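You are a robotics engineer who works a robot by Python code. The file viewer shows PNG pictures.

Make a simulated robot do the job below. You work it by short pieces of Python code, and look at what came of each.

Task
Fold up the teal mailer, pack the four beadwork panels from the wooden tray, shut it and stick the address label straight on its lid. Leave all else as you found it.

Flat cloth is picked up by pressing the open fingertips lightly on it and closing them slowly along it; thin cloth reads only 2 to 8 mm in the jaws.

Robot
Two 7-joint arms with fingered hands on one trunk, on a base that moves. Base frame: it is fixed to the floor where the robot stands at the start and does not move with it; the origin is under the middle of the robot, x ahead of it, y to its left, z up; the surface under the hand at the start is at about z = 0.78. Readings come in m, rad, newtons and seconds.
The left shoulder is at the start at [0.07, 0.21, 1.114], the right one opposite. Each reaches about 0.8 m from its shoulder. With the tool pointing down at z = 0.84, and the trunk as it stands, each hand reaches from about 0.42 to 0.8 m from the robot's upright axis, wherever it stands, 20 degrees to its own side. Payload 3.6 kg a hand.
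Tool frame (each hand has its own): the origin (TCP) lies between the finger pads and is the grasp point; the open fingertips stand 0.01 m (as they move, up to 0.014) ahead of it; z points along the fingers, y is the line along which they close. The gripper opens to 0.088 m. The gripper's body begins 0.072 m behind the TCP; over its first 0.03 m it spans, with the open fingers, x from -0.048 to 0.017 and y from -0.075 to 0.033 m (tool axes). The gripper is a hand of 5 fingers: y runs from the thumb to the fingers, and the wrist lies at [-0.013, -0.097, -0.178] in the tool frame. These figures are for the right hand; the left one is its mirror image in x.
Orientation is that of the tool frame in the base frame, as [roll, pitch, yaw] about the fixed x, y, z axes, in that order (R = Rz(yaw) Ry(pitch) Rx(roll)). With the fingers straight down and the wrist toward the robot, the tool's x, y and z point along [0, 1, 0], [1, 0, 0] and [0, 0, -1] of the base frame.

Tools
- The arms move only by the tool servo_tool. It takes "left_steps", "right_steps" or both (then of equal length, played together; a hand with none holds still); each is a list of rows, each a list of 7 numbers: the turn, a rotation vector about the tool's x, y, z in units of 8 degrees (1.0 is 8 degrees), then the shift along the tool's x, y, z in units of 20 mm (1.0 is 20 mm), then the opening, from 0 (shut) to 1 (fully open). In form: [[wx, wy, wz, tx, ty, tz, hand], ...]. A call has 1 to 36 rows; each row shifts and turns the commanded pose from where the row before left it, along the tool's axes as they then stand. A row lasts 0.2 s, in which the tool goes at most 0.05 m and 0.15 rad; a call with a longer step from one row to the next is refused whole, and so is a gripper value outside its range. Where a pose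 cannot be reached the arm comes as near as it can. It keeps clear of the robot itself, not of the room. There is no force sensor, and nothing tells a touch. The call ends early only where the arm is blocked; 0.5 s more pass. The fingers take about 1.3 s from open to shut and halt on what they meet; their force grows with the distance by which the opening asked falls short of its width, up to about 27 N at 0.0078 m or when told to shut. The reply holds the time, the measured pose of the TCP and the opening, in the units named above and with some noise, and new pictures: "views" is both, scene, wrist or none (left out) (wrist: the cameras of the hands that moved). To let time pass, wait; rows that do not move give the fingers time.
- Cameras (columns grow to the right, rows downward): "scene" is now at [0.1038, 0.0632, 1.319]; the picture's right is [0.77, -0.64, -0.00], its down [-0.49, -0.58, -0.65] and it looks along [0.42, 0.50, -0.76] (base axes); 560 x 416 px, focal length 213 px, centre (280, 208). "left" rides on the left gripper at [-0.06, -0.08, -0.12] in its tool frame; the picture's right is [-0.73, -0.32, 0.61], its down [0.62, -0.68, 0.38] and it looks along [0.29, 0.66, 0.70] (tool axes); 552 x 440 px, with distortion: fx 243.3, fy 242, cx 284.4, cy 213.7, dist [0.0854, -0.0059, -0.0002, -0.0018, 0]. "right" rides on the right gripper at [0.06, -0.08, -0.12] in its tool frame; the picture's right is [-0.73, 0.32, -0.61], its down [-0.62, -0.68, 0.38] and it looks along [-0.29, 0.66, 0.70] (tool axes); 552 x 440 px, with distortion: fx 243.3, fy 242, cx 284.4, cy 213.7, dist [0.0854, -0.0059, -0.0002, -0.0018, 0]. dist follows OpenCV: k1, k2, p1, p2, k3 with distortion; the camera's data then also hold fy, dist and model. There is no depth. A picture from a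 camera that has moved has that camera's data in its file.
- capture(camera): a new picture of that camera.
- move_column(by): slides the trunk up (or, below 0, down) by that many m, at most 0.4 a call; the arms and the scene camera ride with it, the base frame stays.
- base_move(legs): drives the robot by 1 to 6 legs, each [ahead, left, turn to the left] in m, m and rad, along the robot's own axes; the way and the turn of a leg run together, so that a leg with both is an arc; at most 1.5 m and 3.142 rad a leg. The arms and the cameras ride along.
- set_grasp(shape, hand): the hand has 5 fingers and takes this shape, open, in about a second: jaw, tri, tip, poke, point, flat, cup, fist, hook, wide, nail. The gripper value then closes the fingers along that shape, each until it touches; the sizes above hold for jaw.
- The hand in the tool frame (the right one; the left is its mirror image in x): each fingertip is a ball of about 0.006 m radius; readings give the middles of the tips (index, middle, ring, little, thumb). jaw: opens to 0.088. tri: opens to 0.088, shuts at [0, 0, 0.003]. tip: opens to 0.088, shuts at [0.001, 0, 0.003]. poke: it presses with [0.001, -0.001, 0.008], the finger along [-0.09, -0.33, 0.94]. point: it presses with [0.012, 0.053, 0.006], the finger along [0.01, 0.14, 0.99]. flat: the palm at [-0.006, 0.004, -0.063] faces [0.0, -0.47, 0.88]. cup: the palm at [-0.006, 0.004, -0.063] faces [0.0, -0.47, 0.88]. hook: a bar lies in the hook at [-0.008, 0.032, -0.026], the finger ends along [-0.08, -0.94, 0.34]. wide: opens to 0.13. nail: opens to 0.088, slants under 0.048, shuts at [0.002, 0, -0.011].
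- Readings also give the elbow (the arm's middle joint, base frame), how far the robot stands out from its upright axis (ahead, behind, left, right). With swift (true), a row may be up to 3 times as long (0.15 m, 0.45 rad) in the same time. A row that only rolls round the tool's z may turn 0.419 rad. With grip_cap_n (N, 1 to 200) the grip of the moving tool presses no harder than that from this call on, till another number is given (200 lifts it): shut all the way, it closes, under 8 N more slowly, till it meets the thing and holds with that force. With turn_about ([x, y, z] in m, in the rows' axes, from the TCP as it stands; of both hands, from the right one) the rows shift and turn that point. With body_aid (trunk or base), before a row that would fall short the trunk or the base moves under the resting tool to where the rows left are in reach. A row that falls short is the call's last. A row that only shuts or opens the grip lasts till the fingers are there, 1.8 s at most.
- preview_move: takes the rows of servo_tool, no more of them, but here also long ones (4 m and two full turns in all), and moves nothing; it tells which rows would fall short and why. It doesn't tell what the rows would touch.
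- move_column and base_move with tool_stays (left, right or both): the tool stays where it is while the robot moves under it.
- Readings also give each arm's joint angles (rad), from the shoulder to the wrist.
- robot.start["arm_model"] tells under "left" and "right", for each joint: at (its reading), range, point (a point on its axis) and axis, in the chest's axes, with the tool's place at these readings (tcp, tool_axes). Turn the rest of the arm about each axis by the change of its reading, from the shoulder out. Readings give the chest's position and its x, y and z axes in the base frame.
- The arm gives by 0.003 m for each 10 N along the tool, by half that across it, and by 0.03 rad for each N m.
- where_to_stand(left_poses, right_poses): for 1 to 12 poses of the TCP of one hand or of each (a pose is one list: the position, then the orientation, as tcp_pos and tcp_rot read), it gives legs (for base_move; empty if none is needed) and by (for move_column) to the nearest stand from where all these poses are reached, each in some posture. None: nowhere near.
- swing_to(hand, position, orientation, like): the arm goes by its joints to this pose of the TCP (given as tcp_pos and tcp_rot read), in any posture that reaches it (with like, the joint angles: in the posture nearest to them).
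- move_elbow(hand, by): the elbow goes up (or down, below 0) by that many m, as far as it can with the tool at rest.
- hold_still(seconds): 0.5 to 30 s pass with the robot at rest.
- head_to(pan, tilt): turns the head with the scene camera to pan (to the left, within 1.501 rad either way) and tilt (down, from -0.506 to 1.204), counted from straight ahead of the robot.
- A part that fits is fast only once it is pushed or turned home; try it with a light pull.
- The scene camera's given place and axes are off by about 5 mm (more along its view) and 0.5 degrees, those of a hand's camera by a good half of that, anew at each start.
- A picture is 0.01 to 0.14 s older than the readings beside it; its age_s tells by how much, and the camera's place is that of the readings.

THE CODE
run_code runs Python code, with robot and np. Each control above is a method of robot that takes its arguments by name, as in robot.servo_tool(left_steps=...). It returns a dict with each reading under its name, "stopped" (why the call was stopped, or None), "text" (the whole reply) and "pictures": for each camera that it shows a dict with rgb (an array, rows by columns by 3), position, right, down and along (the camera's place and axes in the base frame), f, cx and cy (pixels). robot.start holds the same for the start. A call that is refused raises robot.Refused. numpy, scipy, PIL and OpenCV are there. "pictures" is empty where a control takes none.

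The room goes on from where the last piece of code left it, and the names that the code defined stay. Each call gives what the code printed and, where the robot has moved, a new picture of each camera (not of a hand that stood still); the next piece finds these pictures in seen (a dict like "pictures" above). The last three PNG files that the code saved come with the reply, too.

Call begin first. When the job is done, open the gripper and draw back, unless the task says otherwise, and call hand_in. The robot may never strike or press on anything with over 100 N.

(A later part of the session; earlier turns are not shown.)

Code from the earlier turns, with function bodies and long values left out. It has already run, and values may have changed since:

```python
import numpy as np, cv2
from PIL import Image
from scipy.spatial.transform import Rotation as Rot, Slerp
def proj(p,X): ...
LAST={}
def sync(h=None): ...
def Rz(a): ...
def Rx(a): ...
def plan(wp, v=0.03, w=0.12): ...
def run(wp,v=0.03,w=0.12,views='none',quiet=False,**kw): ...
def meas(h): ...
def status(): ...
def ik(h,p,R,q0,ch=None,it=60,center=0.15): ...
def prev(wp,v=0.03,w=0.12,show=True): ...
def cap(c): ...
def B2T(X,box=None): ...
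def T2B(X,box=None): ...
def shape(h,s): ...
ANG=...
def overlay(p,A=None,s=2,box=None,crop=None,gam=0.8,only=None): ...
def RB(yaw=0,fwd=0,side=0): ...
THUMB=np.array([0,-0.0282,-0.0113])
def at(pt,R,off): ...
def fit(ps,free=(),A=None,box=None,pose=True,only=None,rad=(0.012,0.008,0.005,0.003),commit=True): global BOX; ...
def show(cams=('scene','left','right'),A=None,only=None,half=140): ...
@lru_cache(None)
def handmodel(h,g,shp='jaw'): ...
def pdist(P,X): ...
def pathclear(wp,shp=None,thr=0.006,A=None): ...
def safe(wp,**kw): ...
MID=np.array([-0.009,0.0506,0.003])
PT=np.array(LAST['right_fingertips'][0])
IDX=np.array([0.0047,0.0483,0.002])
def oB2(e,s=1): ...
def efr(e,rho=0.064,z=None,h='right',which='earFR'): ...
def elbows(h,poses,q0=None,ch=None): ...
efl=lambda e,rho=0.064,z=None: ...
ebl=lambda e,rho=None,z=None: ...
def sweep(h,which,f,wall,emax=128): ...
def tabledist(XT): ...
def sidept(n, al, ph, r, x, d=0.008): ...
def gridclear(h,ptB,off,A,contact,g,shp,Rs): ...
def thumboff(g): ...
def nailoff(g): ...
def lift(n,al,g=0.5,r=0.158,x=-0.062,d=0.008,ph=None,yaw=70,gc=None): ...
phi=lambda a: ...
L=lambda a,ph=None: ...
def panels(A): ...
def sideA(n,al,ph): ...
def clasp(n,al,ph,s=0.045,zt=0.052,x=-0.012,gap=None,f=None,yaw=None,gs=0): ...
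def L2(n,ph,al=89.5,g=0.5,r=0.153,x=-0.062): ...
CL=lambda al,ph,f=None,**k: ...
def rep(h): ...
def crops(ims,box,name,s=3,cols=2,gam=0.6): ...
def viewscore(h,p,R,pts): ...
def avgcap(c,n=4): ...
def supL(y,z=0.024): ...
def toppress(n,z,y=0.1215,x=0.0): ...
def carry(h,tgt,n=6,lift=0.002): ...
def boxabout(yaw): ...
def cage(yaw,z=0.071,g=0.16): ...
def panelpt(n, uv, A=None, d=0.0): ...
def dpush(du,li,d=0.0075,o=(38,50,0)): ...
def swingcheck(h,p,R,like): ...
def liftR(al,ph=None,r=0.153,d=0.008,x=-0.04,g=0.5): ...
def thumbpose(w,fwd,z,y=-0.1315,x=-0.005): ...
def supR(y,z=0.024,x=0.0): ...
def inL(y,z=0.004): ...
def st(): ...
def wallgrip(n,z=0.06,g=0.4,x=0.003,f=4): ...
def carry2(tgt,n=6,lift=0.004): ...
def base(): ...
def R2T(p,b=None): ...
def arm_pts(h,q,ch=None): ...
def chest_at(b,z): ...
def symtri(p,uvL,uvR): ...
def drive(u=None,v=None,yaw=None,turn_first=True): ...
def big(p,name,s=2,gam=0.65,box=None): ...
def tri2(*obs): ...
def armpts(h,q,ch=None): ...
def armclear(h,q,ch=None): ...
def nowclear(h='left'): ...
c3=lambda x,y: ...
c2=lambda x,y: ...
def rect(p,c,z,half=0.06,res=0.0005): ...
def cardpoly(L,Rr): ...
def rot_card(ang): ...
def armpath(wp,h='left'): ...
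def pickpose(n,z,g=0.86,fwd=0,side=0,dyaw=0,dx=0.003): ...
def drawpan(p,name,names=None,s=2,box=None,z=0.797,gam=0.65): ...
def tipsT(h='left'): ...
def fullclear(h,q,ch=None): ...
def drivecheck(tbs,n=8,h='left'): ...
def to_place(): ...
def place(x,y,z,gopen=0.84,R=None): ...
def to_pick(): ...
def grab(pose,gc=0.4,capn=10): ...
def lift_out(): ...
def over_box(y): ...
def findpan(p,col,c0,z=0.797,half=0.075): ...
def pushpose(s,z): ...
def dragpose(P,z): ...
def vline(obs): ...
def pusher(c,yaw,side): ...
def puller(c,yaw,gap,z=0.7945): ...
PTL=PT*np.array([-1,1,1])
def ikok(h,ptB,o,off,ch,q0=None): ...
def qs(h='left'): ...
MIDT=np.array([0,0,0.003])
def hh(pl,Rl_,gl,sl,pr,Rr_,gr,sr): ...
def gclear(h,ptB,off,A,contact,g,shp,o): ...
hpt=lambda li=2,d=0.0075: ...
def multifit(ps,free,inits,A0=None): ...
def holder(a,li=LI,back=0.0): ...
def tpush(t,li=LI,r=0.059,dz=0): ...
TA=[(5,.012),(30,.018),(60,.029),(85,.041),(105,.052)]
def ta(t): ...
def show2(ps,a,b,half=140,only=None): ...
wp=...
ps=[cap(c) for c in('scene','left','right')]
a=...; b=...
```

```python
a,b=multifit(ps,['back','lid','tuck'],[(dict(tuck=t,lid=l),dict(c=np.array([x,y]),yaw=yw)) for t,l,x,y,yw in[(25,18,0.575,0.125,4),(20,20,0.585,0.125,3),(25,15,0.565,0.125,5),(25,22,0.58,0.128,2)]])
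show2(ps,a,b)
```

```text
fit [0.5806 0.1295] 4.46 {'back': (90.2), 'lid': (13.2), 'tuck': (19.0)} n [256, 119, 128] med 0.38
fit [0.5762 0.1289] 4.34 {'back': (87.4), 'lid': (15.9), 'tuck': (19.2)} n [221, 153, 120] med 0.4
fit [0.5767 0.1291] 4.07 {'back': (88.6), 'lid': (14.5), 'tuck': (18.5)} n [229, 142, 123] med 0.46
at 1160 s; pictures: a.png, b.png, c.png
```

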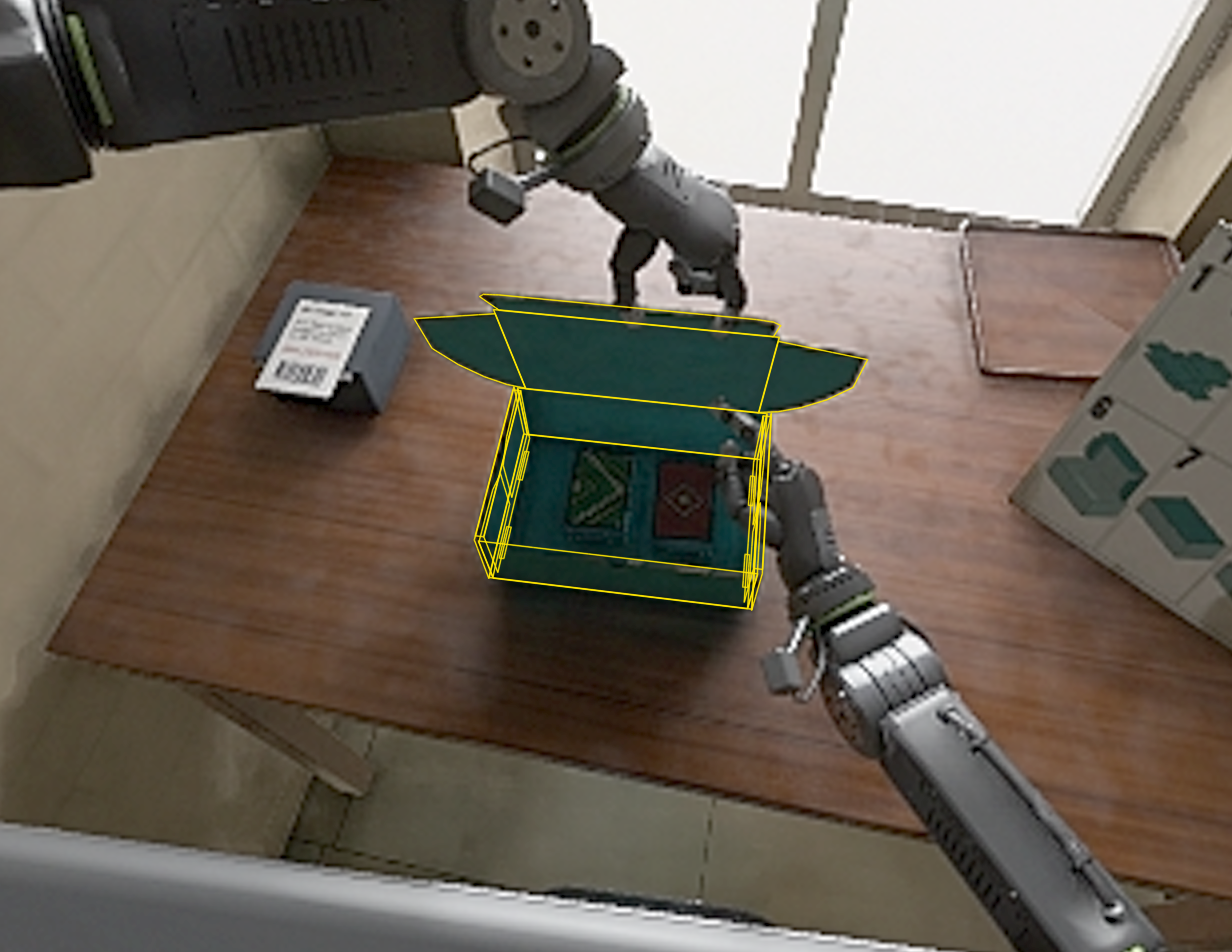

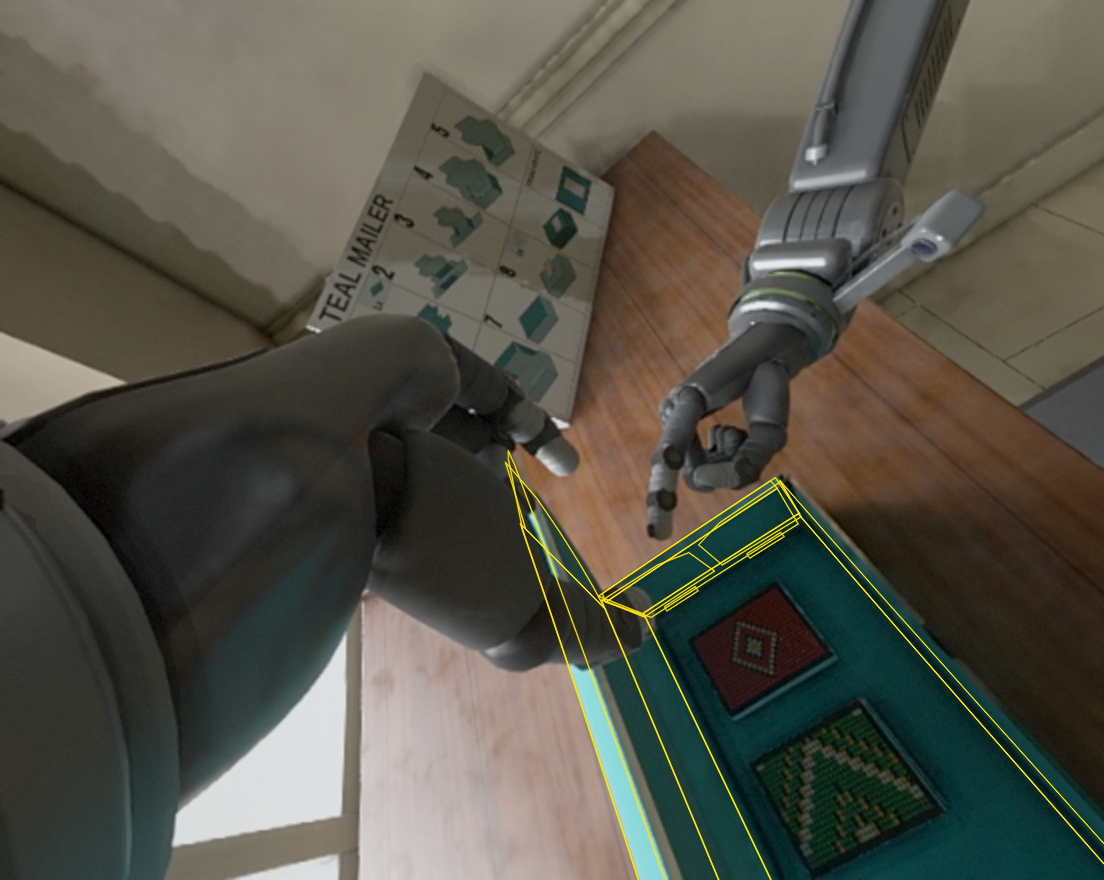

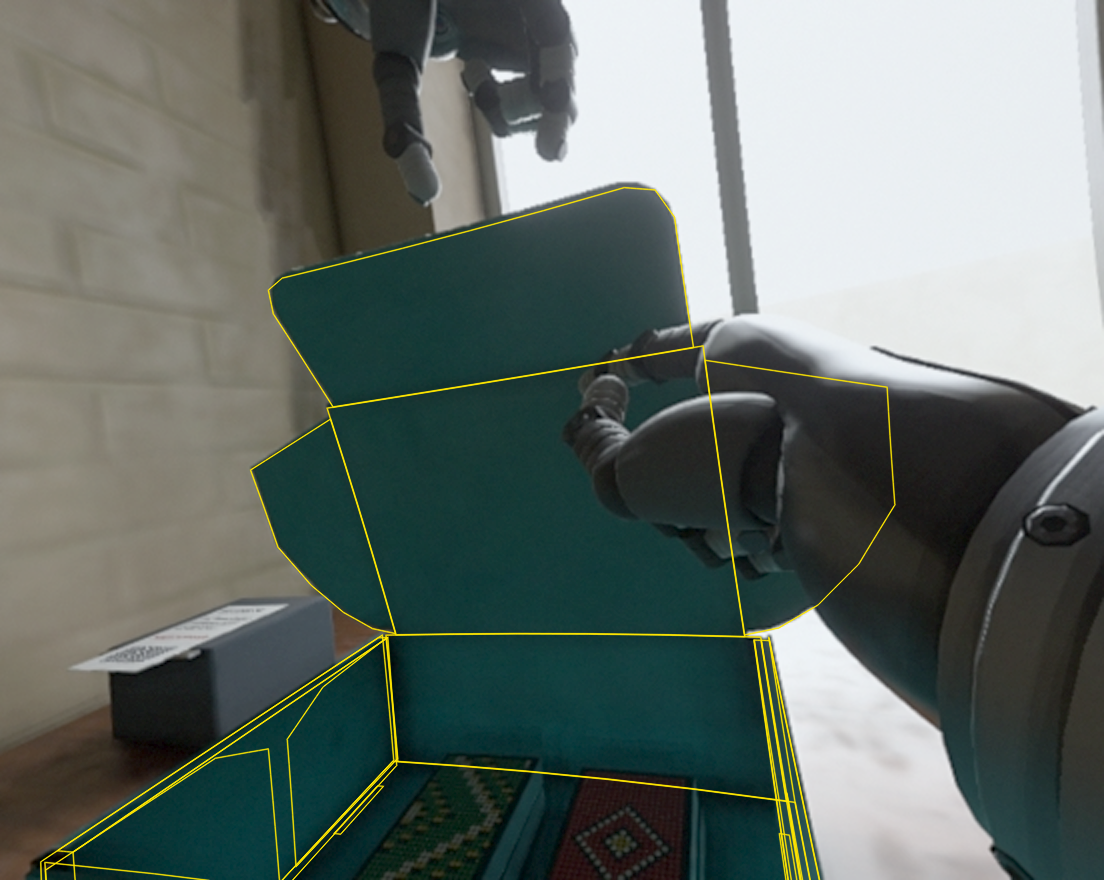

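```python
BOX=dict(c=np.array([0.5768,0.129]),yaw=4.3);ANG.update(back=87.5,lid=16,tuck=19)
print(PT,PTL,MIDT,IDX,MID,THUMB)
print(robot.start['arm_model']['left'])
```

```text
[ 0.0112  0.0551 -0.0012] [-0.0112  0.0551 -0.0012] [0.    0.    0.003] [0.0047 0.0483 0.002 ] [-0.009   0.0506  0.003 ] [ 0.     -0.0282 -0.0113]
{'at': [0.78522, 2.26317, -0.76829, 2.25671, 1.89473, -0.74735, 0.21398], 'range': [[-1.15192, 2.96706], [-0.40143, 2.56563], [-2.56563, 2.56563], [0.03491, 2.51327], [-2.86234, 2.86234], [-1.41372, 1.41372], [-3.00197, 3.00197]], 'point': [[0.0678, 0.1408, 0.0005], [0.0678, 0.2087, 0.0006], [0.0262, 0.2795, 0.0421], [-0.0451, 0.4576, 0.143], [0.0517, 0.4696, 0.1385], [0.2442, 0.4411, 0.1022], [0.2774, 0.4412, 0.0583]], 'axis': [[0.0, -1.0, -0.0014], [0.7058, -0.001, 0.7084], [0.4523, -0.7691, -0.4517], [-0.0983, 0.4603, -0.8823], [-0.9724, 0.144, 0.1835], [-0.1692, -0.977, -0.1301], [-0.6041, -0.0015, 0.7969]], 'slides': [False, False, False, False, False, False, False], 'tcp': [0.3416, 0.4288, -0.0754], 'tool_axes': [[0.0001, 1.0, 0.0019], [1.0, -0.0001, 0.0029], [0.0029, 0.0019, -1.0]]}
at 1160 s; pictures: none, as the robot has not moved
```

```python
def pframe(n,uv,A):
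    o=panelpt(n,uv,A,0);ex=(panelpt(n,(uv[0]+1,uv[1]),A,0)-o);ey=(panelpt(n,(uv[0],uv[1]+1),A,0)-o);en=panelpt(n,uv,A,1)-o
    return o,ex,ey,en
def tpinch(t,li,beta,s,r=0.056,y=0.086,lag=0,tilt=0):
    o,ex,ey,en=pframe('tuck',(0.325+r,y),dict(tuck=t,lid=li))
    _,ex,ey,en=pframe('tuck',(0.325+r,y),dict(tuck=t-lag,lid=li))
    b=np.radians(beta);z=-np.cos(b)*ey-np.sin(b)*ex;yy=s*en  # s=+1: thumb outside
    R=Rz(BOX['yaw'])@np.array([np.cross(yy,z),yy,z]).T@Rx(tilt)
    return at(B2T(o),R,MIDT),R
def handclear(h,p,R,g,shp,A,skip):
    S,N=handmodel(h,g,shp);X=T2B(p+S[:,:3]@R.T);best=(9,'')
    for n,P_ in panels({**ANG,**A}).items():
        if n.startswith('slot'): continue
        d=pdist(P_,X)-S[:,3]
        if n==skip[0]: d=d+np.where(np.isin(N,skip[1]),0.02,0)
        if d.min()<best[0]: best=(round(float(d.min()),3),str(N[d.argmin()])+'-'+n)
    return best
FING=['index','middle','ring','little','thumb']
print(set(handmodel('left',0.0,'jaw')[1]))
import time;t0=time.time()
for st,cz in [((0.079,0.025,4.8),1.335),((0.15,0.025,0),1.335),((0.15,0.025,0),1.2)]:
  ch=chest_at(st,cz);print(st,cz)
  for s in(1,-1):
    for beta in(0,25,50,75):
      best=None
      for q0 in ([1.3,1.2,-1.5,1.9,1.8,-0.6,-0.5],[1.0,0.8,-1.3,1.7,0.0,-0.6,-1.5],[1.0,0.8,-1.3,1.7,-1.5,0.6,1.0]):
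        q=np.array(q0);M=[];E=[];C=[]
        for i,t in enumerate((19,45,70,95,118)):
            p,R=tpinch(t,12,beta,s);q,e,mg,el=ik('left',p,R,q,ch,it=40 if i==0 else 20);M.append(round(float(mg),2));E.append(e)
        sc=(max(E)<0.002,min(M))
        if best is None or sc>best[0]: best=(sc,M,max(E),q)
      C=[handclear('left',*tpinch(t,12,beta,s),0.0,'jaw',dict(tuck=t,lid=12),('tuck',FING)) for t in(19,118)]
      if best[2]<0.03: print(s,beta,best[1],round(best[2],3),C,np.round(best[3],1))
print(time.time()-t0)
```

```text
{np.str_('ring'), np.str_('palm'), np.str_('thumb'), np.str_('middle'), np.str_('little'), np.str_('wrist'), np.str_('cam'), np.str_('thenar'), np.str_('index')}
(0.079, 0.025, 4.8) 1.335
1 25 [0.05, 0.41, 0.54, 0.78, 0.64] 0.0 [(0.015, 'thenar-tuck'), (0.015, 'thenar-tuck')] [ 0.3  0.8 -0.8  1.5 -0.7  0.4 -2.4]
1 50 [0.14, 0.64, 0.49, 0.01, 0.2] 0.0 [(0.014, 'thenar-tuck'), (0.014, 'thenar-tuck')] [ 0.   0.6 -0.6  1.6 -2.7 -0.2 -0.3]
1 75 [0.16, 0.52, 0.36, 0.4, 0.33] 0.0 [(0.016, 'thenar-tuck'), (0.016, 'thenar-tuck')] [ 0.7  0.7 -1.7  1.6 -1.2 -1.1 -1. ]
(0.15, 0.025, 0) 1.335
1 25 [0.25, 0.37, 0.47, 0.51, 0.63] 0.0 [(0.015, 'thenar-tuck'), (0.015, 'thenar-tuck')] [-0.3  0.8 -0.3  1.8 -0.8  0.3 -2.4]
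1 50 [0.14, 0.22, 0.21, 0.36, 0.68] 0.0 [(0.014, 'thenar-tuck'), (0.014, 'thenar-tuck')] [ 0.1  1.  -1.1  1.8 -1.7 -0.7 -1.1]
1 75 [0.16, 0.19, 0.08, 0.23, 0.17] 0.0 [(0.016, 'thenar-tuck'), (0.016, 'thenar-tuck')] [ 0.4  0.9 -1.6  1.8 -1.3 -1.2 -1.1]
(0.15, 0.025, 0) 1.2
1 50 [0.0, 0.25, 0.0, 0.0, 0.22] 0.001 [(0.014, 'thenar-tuck'), (0.014, 'thenar-tuck')] [ 0.9  1.3 -1.8  2.3 -1.2 -0.8 -1.3]
9.111788272857666
at 1160 s; pictures: none, as the robot has not moved
```

```python
def tpinchH(h,t,li,beta,r=0.056,y=0.086,lag=0,tilt=0,back=0):
    sg=1 if h=='left' else -1
    o,ex,ey,en=pframe('tuck',(0.325+r,sg*y),dict(tuck=t,lid=li))
    _,ex,ey,en=pframe('tuck',(0.325+r,sg*y),dict(tuck=t-lag,lid=li))
    b=np.radians(beta);z=-np.cos(b)*ey*sg-np.sin(b)*ex;yy=en
    R=Rz(BOX['yaw'])@np.array([np.cross(yy,z),yy,z]).T@Rx(tilt)
    return at(B2T(o),R,MIDT)-back*R[:,2],R
for st,cz in [((0.079,0.025,4.8),1.335),((0.13,0.025,4.8),1.335),((0.13,0.025,4.8),1.27)]:
  ch=chest_at(st,cz);print(st,cz)
  for h in('left','right'):
    for beta in(15,25,35):
      q=np.array(LAST[h+'_joint angles']);p0,R0=meas(h);p1,R1=tpinchH(h,19,16,beta,back=0.05)
      rv=Rot.from_matrix(R1@R0.T).as_rotvec();m0=9
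      for f in np.linspace(0,1,12):
          q,e,mg,el=ik(h,p0*(1-f)+p1*f,Rot.from_rotvec(rv*f).as_matrix()@R0,q,ch,it=15,center=0.05);m0=min(m0,mg)
      M=[];E=[];Q=[]
      for t in(19,40,60,80,100,118):
          q,e,mg,el=ik(h,*tpinchH(h,t,14,beta),q,ch,it=20,center=0.05);M.append(round(float(mg),2));E.append(e);Q.append(q)
      print(h,beta,round(m0,2),M,round(max(E),3),np.round(Q[0],1),np.round(Q[-1],1))
```

```text
(0.079, 0.025, 4.8) 1.335
left 15 0.0 [0.0, 0.0, 0.0, 0.0, 0.0, 0.0] 0.685 [ 0.9  0.6 -0.9  0.9  2.2 -1.4 -3. ] [-0.1  0.4 -0.2  1.6  1.7 -0.7 -3. ]
left 25 0.0 [0.0, 0.0, 0.0, 0.0, 0.0, 0.0] 0.691 [ 1.   0.7 -1.   1.1  2.1 -1.4 -3. ] [-0.2  0.3 -0.1  1.7  1.7 -0.7 -3. ]
left 35 0.0 [0.0, 0.0, 0.0, 0.0, 0.06, 0.03] 0.142 [ 1.1  0.7 -1.1  1.3  2.  -1.4 -3. ] [ 0.2  0.8 -0.8  1.6 -0.   0.3 -3. ]
right 15 0.0 [0.1, 0.45, 0.77, 0.78, 0.8, 0.7] 0.0 [ 1.3  0.5 -1.6  1.1 -0.6  1.3 -0.5] [ 0.7  0.7 -1.4  1.6 -2.2 -0.1 -0.8]
right 25 0.0 [0.11, 0.45, 0.74, 0.67, 0.27, 0.07] 0.0 [ 1.2  0.5 -1.4  1.2 -0.9  1.3 -0.2] [ 0.4  0.6 -1.1  1.6 -2.8 -0.  -0.3]
right 35 0.1 [0.16, 0.51, 0.63, 0.3, 0.0, 0.06] 0.0 [ 1.2  0.6 -1.4  1.4 -1.1  1.3  0.1] [ 0.2  0.5 -0.8  1.6 -2.8 -0.  -0.4]
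(0.13, 0.025, 4.8) 1.335
left 15 0.0 [0.0, 0.0, 0.0, 0.0, 0.0, 0.0] 0.694 [ 0.8  0.7 -0.8  1.3  2.1 -1.4 -3. ] [-0.3  0.5 -0.1  1.8  1.7 -0.7 -3. ]
left 25 0.0 [0.0, 0.0, 0.0, 0.0, 0.0, 0.0] 0.705 [ 0.8  0.8 -0.9  1.4  2.1 -1.4 -3. ] [-0.3  0.3 -0.1  1.8  1.7 -0.7 -3. ]
left 35 0.0 [0.0, 0.0, 0.0, 0.0, 0.19, 0.06] 0.121 [ 0.9  0.9 -1.   1.6  2.  -1.4 -3. ] [-0.   0.8 -0.6  1.7 -0.2  0.3 -2.9]
right 15 0.0 [0.12, 0.41, 0.65, 0.58, 0.59, 0.31] 0.0 [ 1.   0.6 -1.3  1.4 -0.9  1.3 -0.3] [ 0.4  0.8 -1.2  1.8 -2.5  0.1 -0.6]
right 25 0.09 [0.16, 0.46, 0.53, 0.49, 0.08, 0.05] 0.0 [ 1.   0.6 -1.2  1.5 -1.1  1.3 -0. ] [ 0.2  0.6 -0.9  1.8 -2.8  0.1 -0.4]
right 35 0.18 [0.21, 0.51, 0.44, 0.12, 0.0, 0.06] 0.001 [ 1.1  0.7 -1.3  1.6 -1.2  1.2  0.2] [ 0.   0.5 -0.7  1.8 -2.8  0.  -0.5]
(0.13, 0.025, 4.8) 1.27
left 15 0.0 [0.0, 0.0, 0.0, 0.0, 0.0, 0.0] 0.611 [ 0.9  0.8 -0.8  1.4  2.2 -1.4 -3. ] [-0.2  0.7 -0.2  2.   1.6 -0.6 -3. ]
left 25 0.0 [0.0, 0.0, 0.0, 0.0, 0.0, 0.02] 0.345 [ 1.   0.9 -1.   1.5  2.2 -1.4 -3. ] [ 0.2  1.1 -0.9  1.9  0.1  0.2 -3. ]
left 35 0.0 [0.0, 0.0, 0.0, 0.0, 0.39, 0.34] 0.089 [ 1.2  1.  -1.2  1.6  2.1 -1.4 -3. ] [-0.1  0.9 -0.6  1.9 -0.3  0.1 -2.7]
right 15 0.0 [0.08, 0.34, 0.54, 0.45, 0.45, 0.22] 0.0 [ 1.1  0.7 -1.2  1.5 -0.9  1.3 -0.1] [ 0.5  0.8 -1.1  2.  -2.6  0.2 -0.4]
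right 25 0.07 [0.12, 0.4, 0.43, 0.35, 0.07, 0.02] 0.0 [ 1.2  0.7 -1.2  1.6 -1.   1.3  0.1] [ 0.2  0.7 -0.9  2.  -2.8  0.2 -0.3]
right 35 0.12 [0.17, 0.45, 0.33, 0.23, 0.0, 0.03] 0.007 [ 1.3  0.7 -1.3  1.7 -1.1  1.2  0.3] [-0.   0.5 -0.6  2.  -2.8  0.2 -0.5]
at 1160 s; pictures: none, as the robot has not moved
```

```python
def fgrip(y=-0.035,z=0.066,f=15,yaw=0,side=0,g=0.35,dx=0):
    R=RB(yaw,f,side);return at(B2T([-0.084+dx,y,z]),R,MIDT),R,g
for y,f,side in[(-0.035,15,0),(0.04,15,0),(-0.035,15,-15),(-0.035,25,-15),(0.04,20,-15),(-0.035,20,-25)]:
    p,R,g=fgrip(y,f=f,side=side)
    q,e,mg,el=ik('left',p,R,np.array([1.0,1.0,-1.3,1.7,0.5,-0.7,-0.5]),it=50)
    c=[handclear('left',p,R,0.0,'jaw',dict(tuck=t,lid=20),('front',FING)) for t in(90,125)]
    d=[round(hh(p,R,0,'jaw',*tpinchH('right',t,18,18),0,'jaw'),3) for t in(90,125)]
    print(y,f,side,round(e,4),round(mg,2),np.round(q,1),np.round(el,2),c,d)
for t in(19,60,100,120): print(t,handclear('right',*tpinchH('right',t,16,18),0.0,'jaw',dict(tuck=t,lid=16),('tuck',FING)),handclear('right',*tpinchH('right',t,16,18),0.4,'jaw',dict(tuck=t,lid=16),('tuck',FING)))
```

```text
-0.035 15 0 0.0 0.39 [ 0.   0.3 -0.9  1.7 -0.6 -1.   1.1] [0.15 0.3  1.03] [(0.014, 'little-front'), (0.014, 'little-front')] [0.066, 0.056]
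0.04 15 0 0.0 0.45 [ 0.   0.5 -0.9  1.8 -0.5 -1.   1.2] [0.14 0.36 1.05] [(0.014, 'little-front'), (0.014, 'little-front')] [0.125, 0.119]
-0.035 15 -15 0.0 0.59 [ 0.   0.4 -0.9  1.8 -0.5 -0.8  1.3] [0.14 0.33 1.04] [(0.014, 'little-front'), (0.014, 'little-front')] [0.083, 0.072]
-0.035 25 -15 0.0 0.69 [-0.1  0.3 -0.8  1.7 -0.9 -0.7  1.5] [0.11 0.3  1.03] [(0.014, 'little-front'), (0.014, 'little-front')] [0.085, 0.079]
0.04 20 -15 0.0 0.71 [-0.1  0.5 -0.7  1.8 -0.6 -0.6  1.4] [0.11 0.37 1.06] [(0.013, 'little-front'), (0.013, 'little-front')] [0.143, 0.14]
-0.035 20 -25 0.0 0.72 [-0.1  0.3 -0.7  1.7 -0.6 -0.6  1.5] [0.11 0.31 1.04] [(0.013, 'little-front'), (0.013, 'little-front')] [0.096, 0.086]
19 (0.014, 'thenar-tuck') (0.02, 'thenar-tuck')
60 (0.014, 'thenar-tuck') (0.02, 'thenar-tuck')
100 (0.014, 'thenar-tuck') (0.02, 'thenar-tuck')
120 (0.014, 'thenar-tuck') (0.02, 'thenar-tuck')
at 1160 s; pictures: none, as the robot has not moved
```

```python
sync('left');sync('right')
pl,Rl=meas('left');pr,Rr=meas('right')
wp=[{'left':(np.array([0.50,0.14,1.10]),Rl,0.5),'right':(np.array([0.50,-0.06,0.99]),Rr,1.0)}]
pathclear(wp,thr=0.015)
r=safe(wp,v=0.03)
shape('right','jaw');shape('left','jaw')
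p,R,g=fgrip(-0.035,f=15,side=-20)
pR,RR=tpinchH('right',19,16,18,lag=-10,back=0.07)
wp=[{'left':(np.array([0.46,0.15,1.03]),RB(-45,10,-10),0.35),'right':(np.array([0.55,-0.06,1.06]),Rot.from_rotvec(0.5*Rot.from_matrix(RR@Rr.T).as_rotvec()).as_matrix()@Rr,0.6)},
    {'left':(p-0.07*R[:,2],R,0.35),'right':(pR,RR,0.45)}]
pathclear(wp,thr=0.02)
hs,rows,states=plan(wp,0.03,0.12)
print(min(hh(*a_[:2],a_[2],'jaw',*b_[:2],b_[2],'jaw') for a_,b_ in zip(states['left'],states['right'])))
print(prev(wp));armpath(wp,'left');armpath(wp,'right')
```

```text
left 9 {}
right 9 {}
left at [0.5005 0.1421 1.1001] err mm [0.5 2.1 0.1] deg [ 0.1 -0.2  0.1] w 0.0439
right at [ 0.5    -0.0598  0.9907] err mm [-0.   0.2  0.7] deg [-0.  0.  0.] w 0.0
left 26 {}
right 26 {}
0.14630264482038655
True
card 0.396 box 0.088 margin 0.24 ikerr 0.0000
card 0.190 box 0.107 margin 0.00 ikerr 0.0025
at 1164 s; pictures: scene, right, left
```

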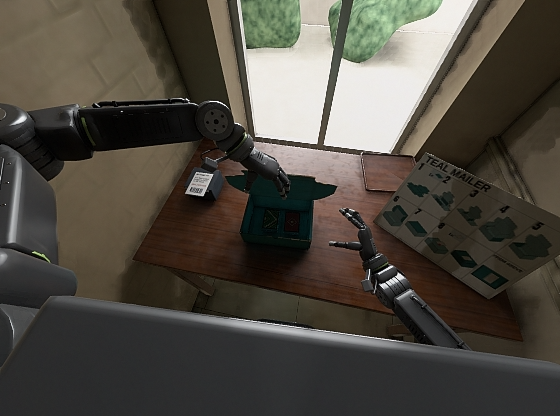

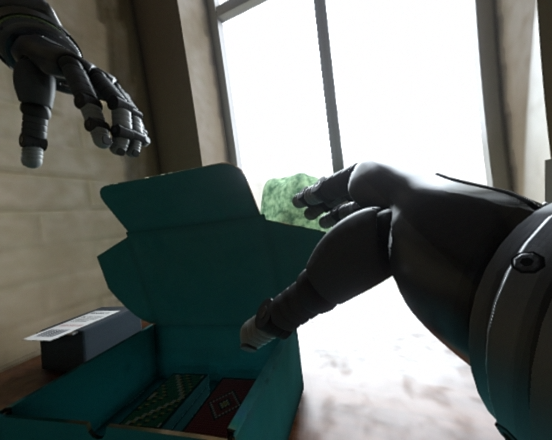

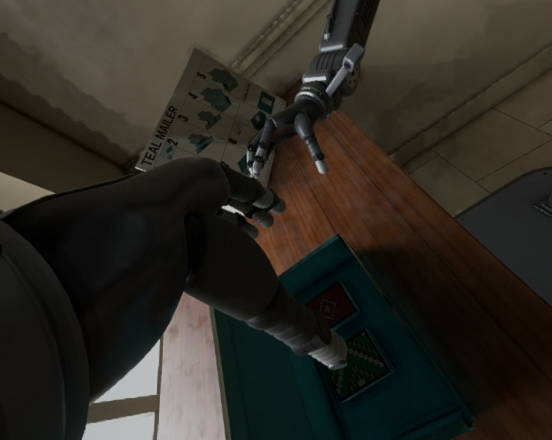

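```python
r=safe(wp)
status()
ps=[cap(c) for c in('scene','left','right')]
a,b=fit(ps,['back','lid','tuck','front'],commit=False)
show2(ps,a,b)
```

```text
left at [0.4771 0.1107 0.9106] err mm [ 2.   0.3 -1.7] deg [ 0.1 -0.4  0.2] w 0.0295
right at [ 0.5924 -0.0239  1.0833] err mm [ 1.   1.9 -1.1] deg [-0.2  0.   0.2] w 0.0393
left [0.4771 0.1107 0.9106] z [ 0.29 -0.31 -0.91] y [0.95 0.16 0.25] w 0.0295 jaw q [0.471, 0.719, -1.431, 2.051, -0.391, -1.087, 1.838] elbow [0.232 0.43  1.113]
right [ 0.5924 -0.0239  1.0833] z [ 0.13  0.96 -0.23] y [-0.74 -0.06 -0.67] w 0.0393 jaw q [0.915, 0.73, -0.981, 1.473, 2.002, -1.407, 2.813] elbow [ 0.385 -0.349  1.199]
base [0.078 0.025 0.   ] 4.8 chest z 1.3349 out [0.607, 0.267, 0.455, 0.475]
fit [0.5749 0.1291] 4.35 {'back': np.float64(89.0), 'lid': np.float64(13.3), 'tuck': np.float64(20.3), 'front': np.float64(87.1)} n [214, 143, 209] med 0.5
at 1170 s; pictures: scene, right, left, a.png, b.png, c.png
```

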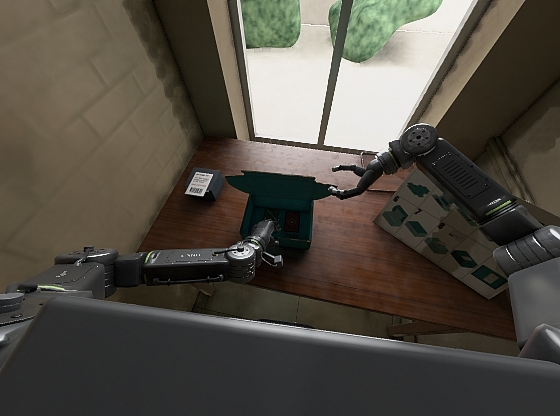

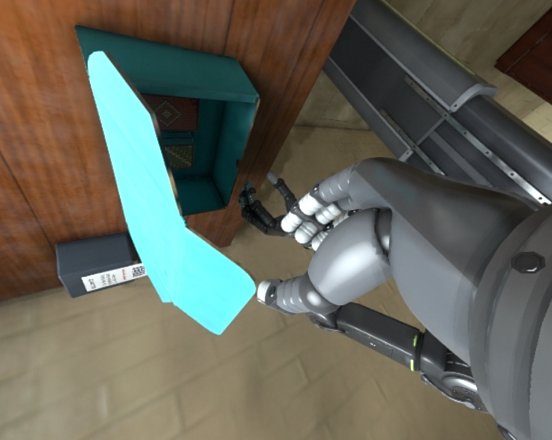

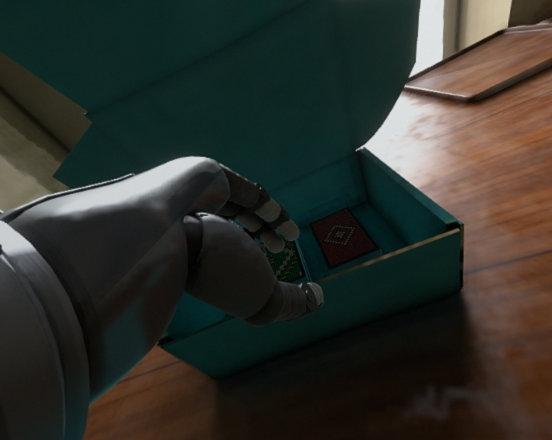

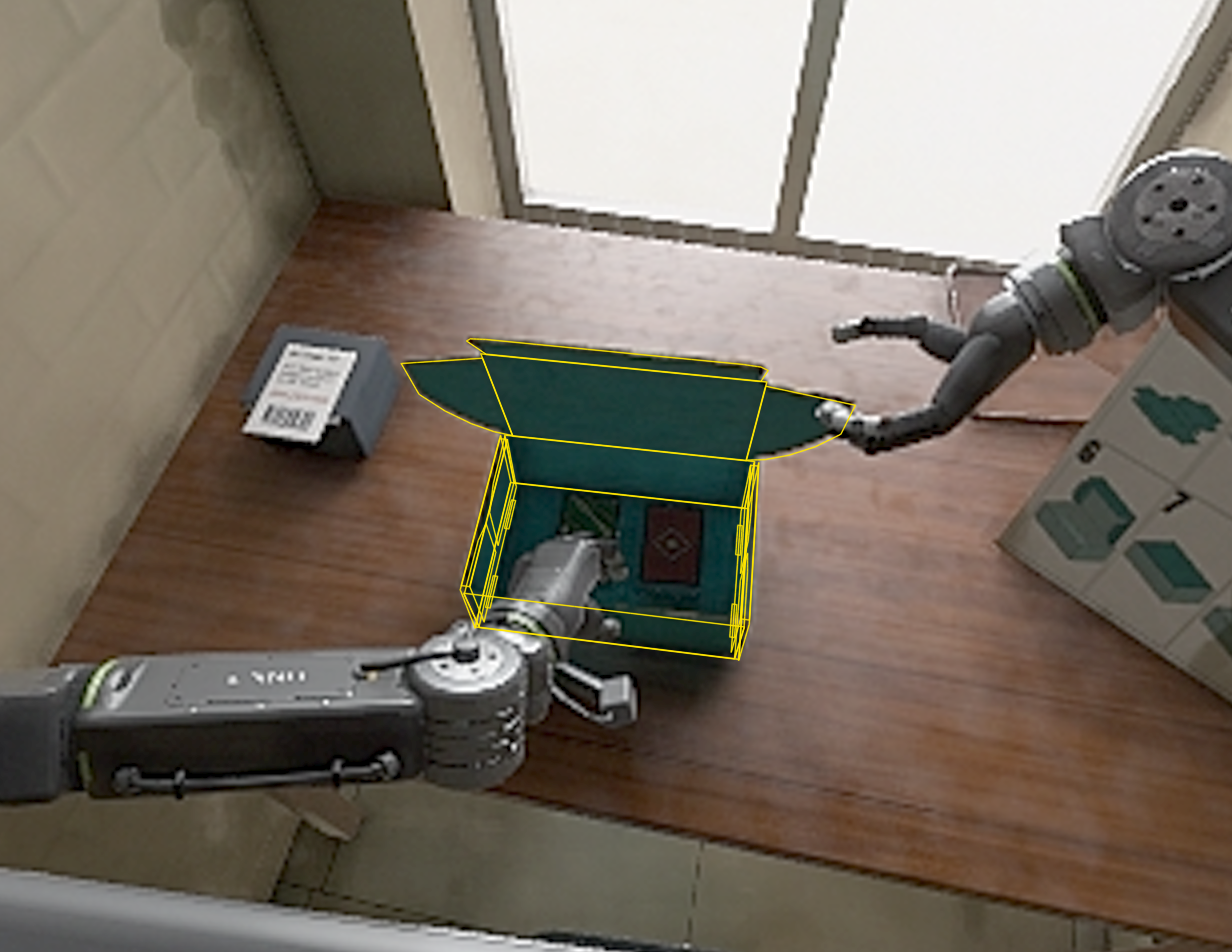

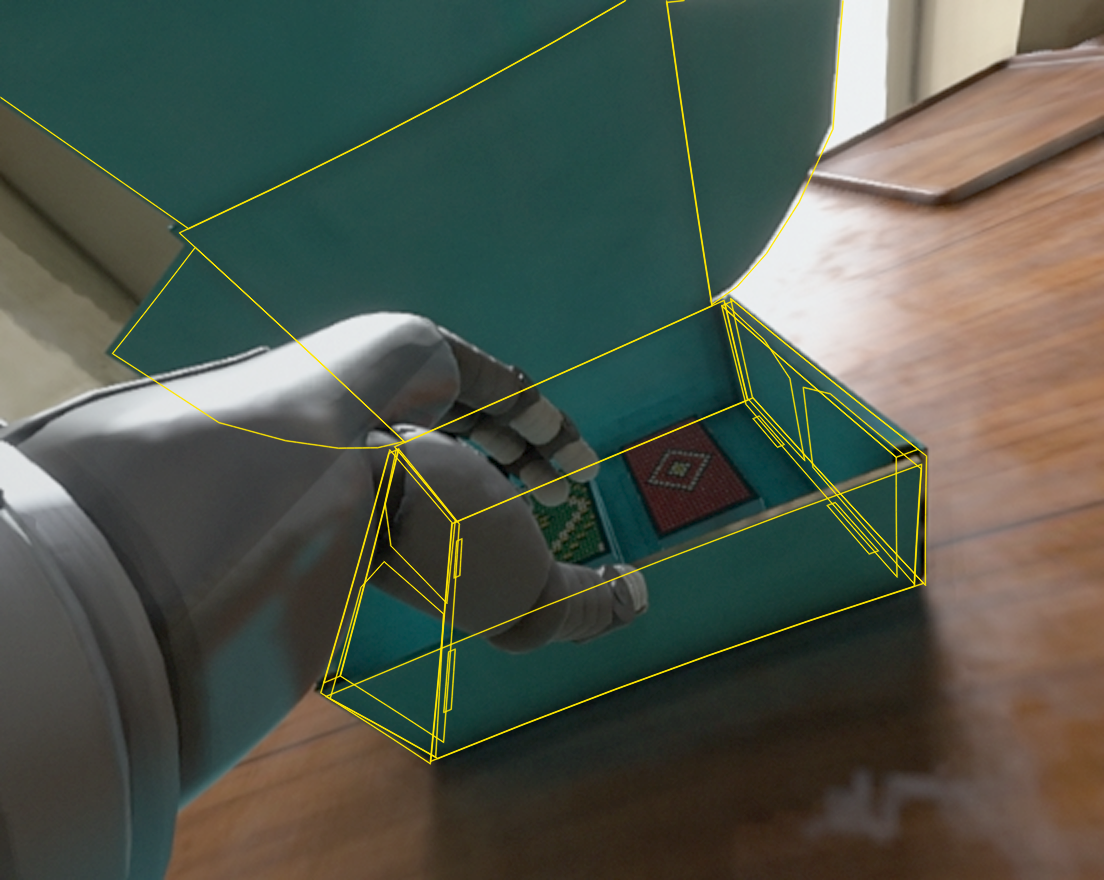

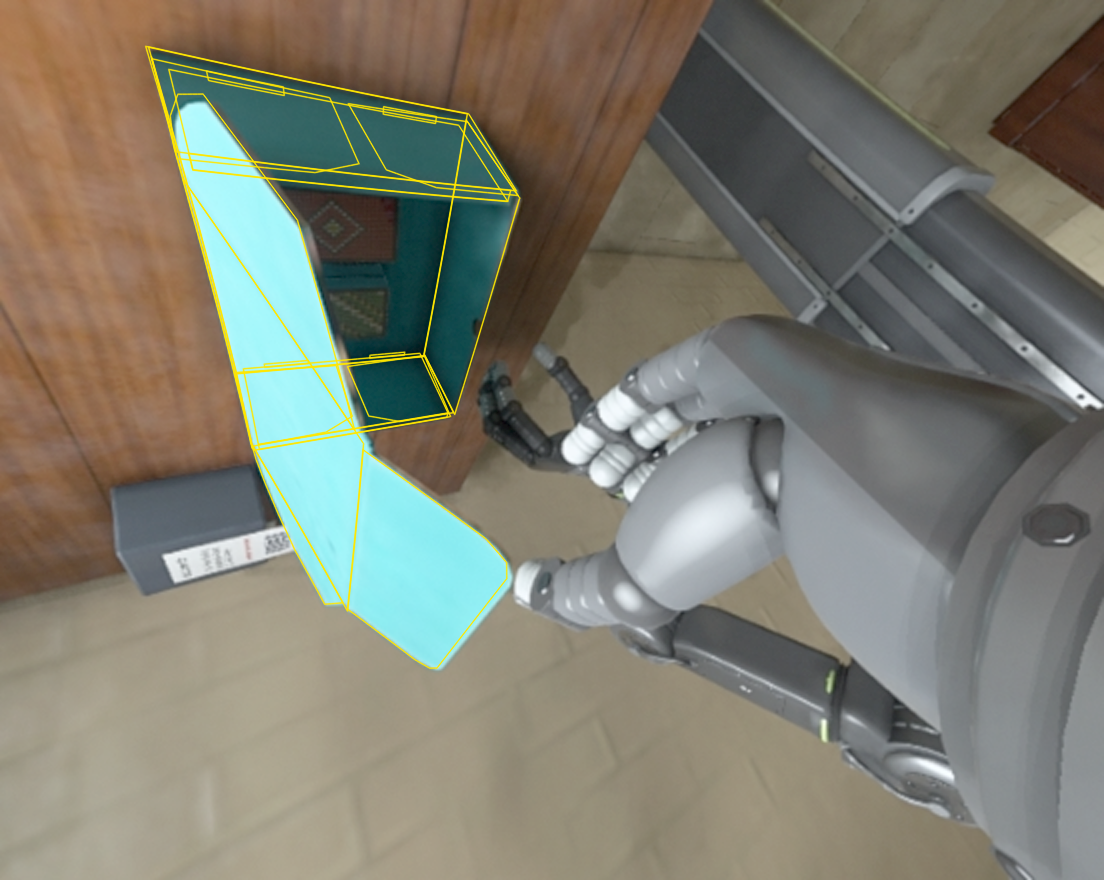

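```python
BOX=b;ANG.update(a)
p,R,g=fgrip(-0.035,f=15,side=-20)
wp=[{'left':(p-0.03*R[:,2]+[-0.003,0,0],R,0.35)},{'left':(p,R,0.35)}]
pathclear(wp,thr=0.008)
r=safe(wp,v=0.015)
r=run([{'left':(None,None,0.0),'n':1},{'left':(None,None,0.0),'n':4}],grip_cap_n=15);rep('left')
LID=ANG['lid']
def lagf(t): return float(np.interp(t,[20,70,120],[-8,0,5]))
wp=[{'right':(*tpinchH('right',20,LID,18,lag=-8),0.45)}]+[{'right':(*tpinchH('right',t,LID,18,lag=lagf(t)),0.0)} for t in(30,45,60,75,90,105,120)]
print(prev(wp));armpath(wp,'right')
```

```text
left 6 {'ring-front': (6, 2), 'little-front': (6, 3)}
left at [0.4936 0.0892 0.8479] err mm [ 0.6  0.5 -0.8] deg [ 0.1 -0.5  0.1] w 0.0295
left at [0.4946 0.0884 0.8484] err mm [ 1.7 -0.3 -0.3] deg [ 0.3 -0.2 -0.4] w 0.0002
w 0.0002 [-0.0887 -0.0364  0.0638] [-0.0781 -0.0356  0.0672] [-0.0776 -0.0255  0.063 ] [-0.0768 -0.0131  0.0612]
True
card 0.202 box 0.037 margin 0.04 ikerr 0.0000
at 1173 s; pictures: scene, left
```

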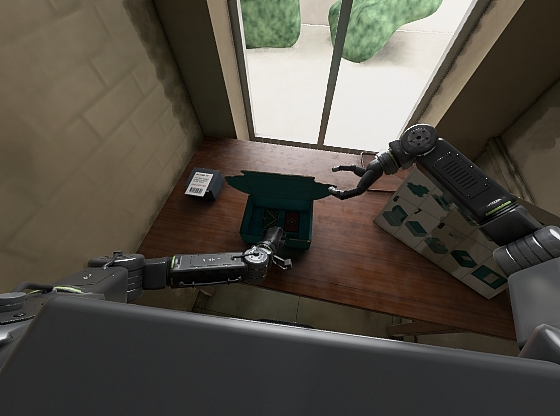

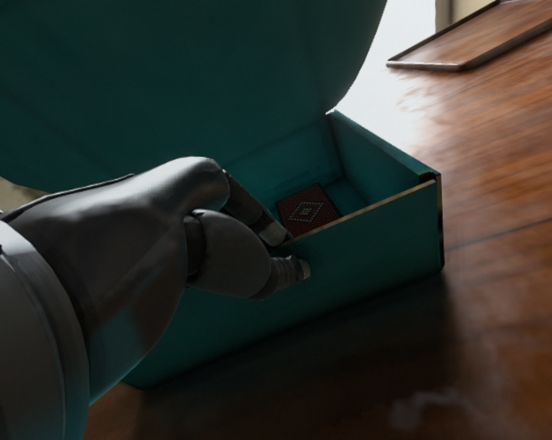

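```python
ps=[cap(c) for c in('scene','left','right')]
a,b=fit(ps,['back','lid','tuck','front'])
LID=ANG['lid']
wp=[{'right':(*tpinchH('right',20,LID,18,lag=-8,r=0.055,y=0.085),0.45)}]
pathclear(wp,thr=0.01)
r=safe(wp,v=0.015)
r=run([{'right':(None,None,0.0),'n':1},{'right':(None,None,0.0),'n':4}]);rep('right')
ps=[cap(c) for c in('scene','left','right')]
a,b=fit(ps,['back','lid','tuck'],commit=False)
show2(ps,a,b)
```

```text
fit [0.5762 0.1296] 4.71 {'back': np.float64(89.9), 'lid': np.float64(12.7), 'tuck': np.float64(19.7), 'front': np.float64(86.7)} n [239, 75, 229] med 0.5
right 5 {}
right at [0.6007 0.0433 1.0685] err mm [ 0.2 -0.1  0.3] deg [-0.1  0.1 -0. ] w 0.0393
right at [0.5991 0.0451 1.0674] err mm [-1.5  1.7 -0.8] deg [-0.3  0.3 -0. ] w 0.0003
w 0.0003 [ 0.0232 -0.0845  0.2911] [ 0.0184 -0.0847  0.2824] [ 0.0102 -0.0819  0.2933] [ 0.0033 -0.0789  0.304 ]
fit [0.5736 0.1306] 6.76 {'back': np.float64(88.6), 'lid': np.float64(13.7), 'tuck': np.float64(18.9)} n [235, 77, 199] med 0.47
at 1178 s; pictures: scene, right, a.png, b.png, c.png
```

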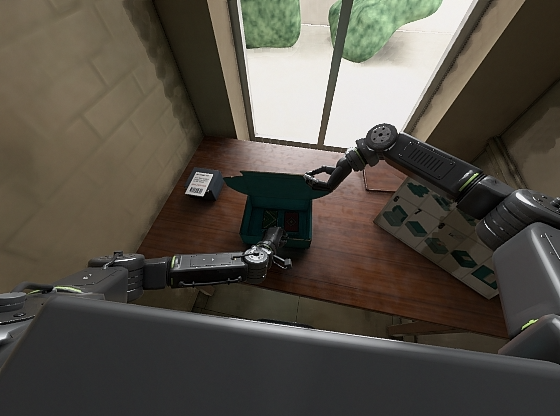

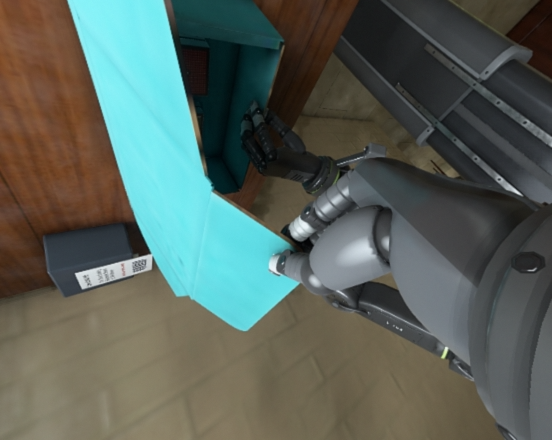

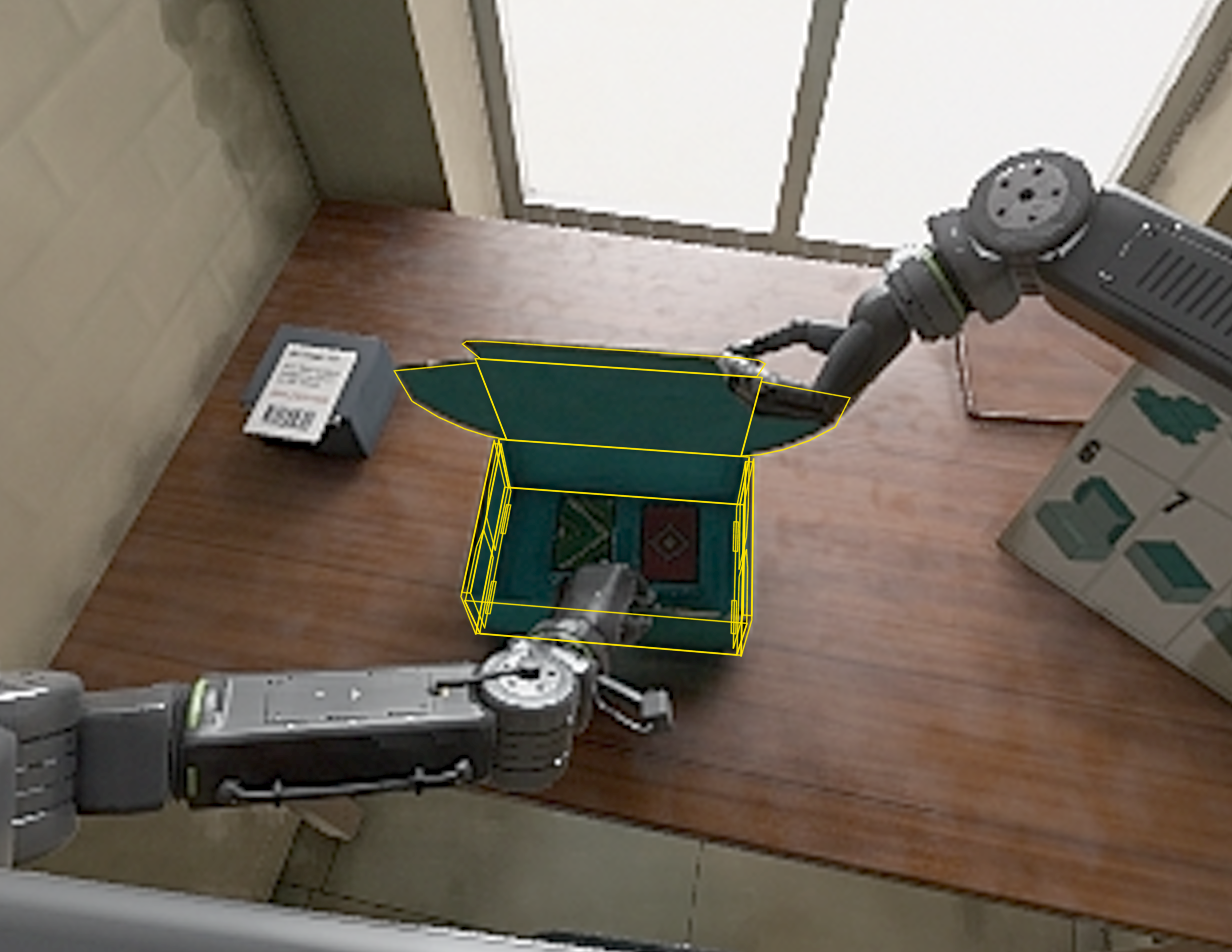

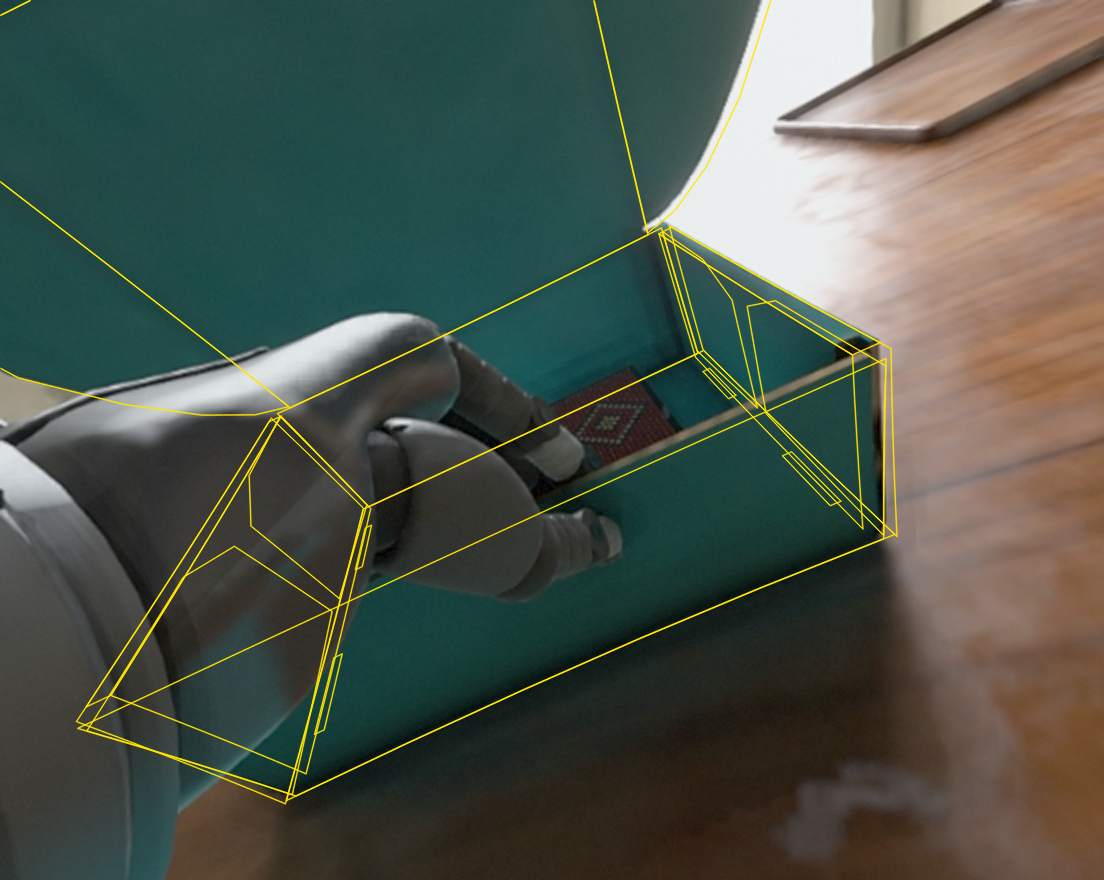

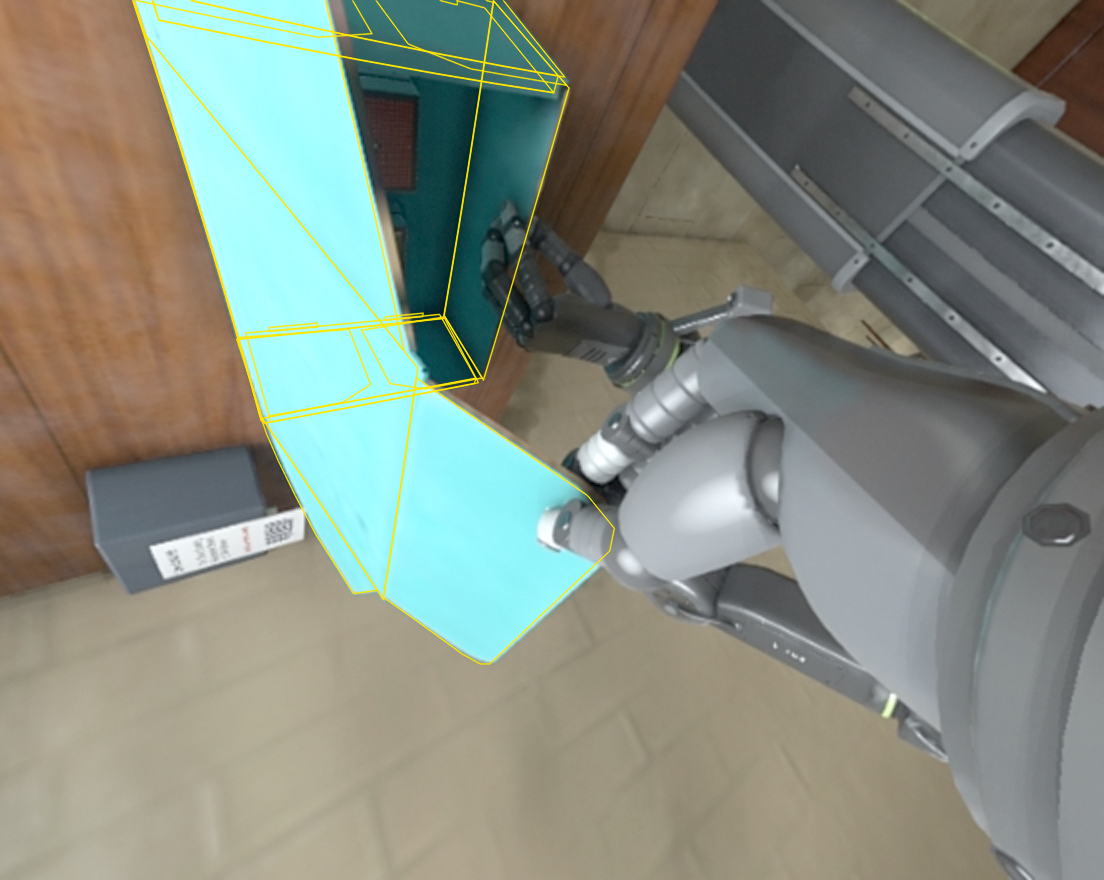

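```python
def tp(t,g=0.0,back=0): return (*tpinchH('right',t,LID,18,lag=lagf(t),r=0.055,y=0.085,back=back),g)
r=safe([{'right':tp(t)} for t in(28,36,45,55,65)],v=0.01,w=0.07);rep('right');rep('left')
ps=[cap(c) for c in('scene','left','right')]
a,b=multifit(ps,['back','lid','tuck'],[(dict(tuck=t,lid=l),dict(c=np.array([0.575,0.1306]),yaw=yw)) for t,l,yw in[(62,14,6.7),(52,18,6.7),(58,16,5)]])
show2(ps,a,b)
```

```text
right at [0.5743 0.0415 1.0352] err mm [-1.8  0.1  2. ] deg [0.1 0.3 0.4] w 0.0003
w 0.0003 [-0.0056 -0.0861  0.2626] [-0.004  -0.0861  0.2528] [-0.0172 -0.0835  0.2564] [-0.0299 -0.0825  0.2616]
w 0.0002 [-0.0884 -0.0333  0.0649] [-0.0783 -0.0384  0.0684] [-0.078  -0.0239  0.0649] [-0.079  -0.0106  0.0624]
fit [0.5758 0.1314] 6.44 {'back': (89.2), 'lid': (13.7), 'tuck': (58.4)} n [286, 98, 253] med 0.42
fit [0.5758 0.1314] 6.43 {'back': (89.3), 'lid': (13.6), 'tuck': (58.4)} n [284, 96, 248] med 0.41
fit [0.5758 0.1314] 6.41 {'back': (89.3), 'lid': (13.6), 'tuck': (58.6)} n [282, 96, 246] med 0.39
at 1181 s; pictures: scene, right, a.png, b.png, c.png
```

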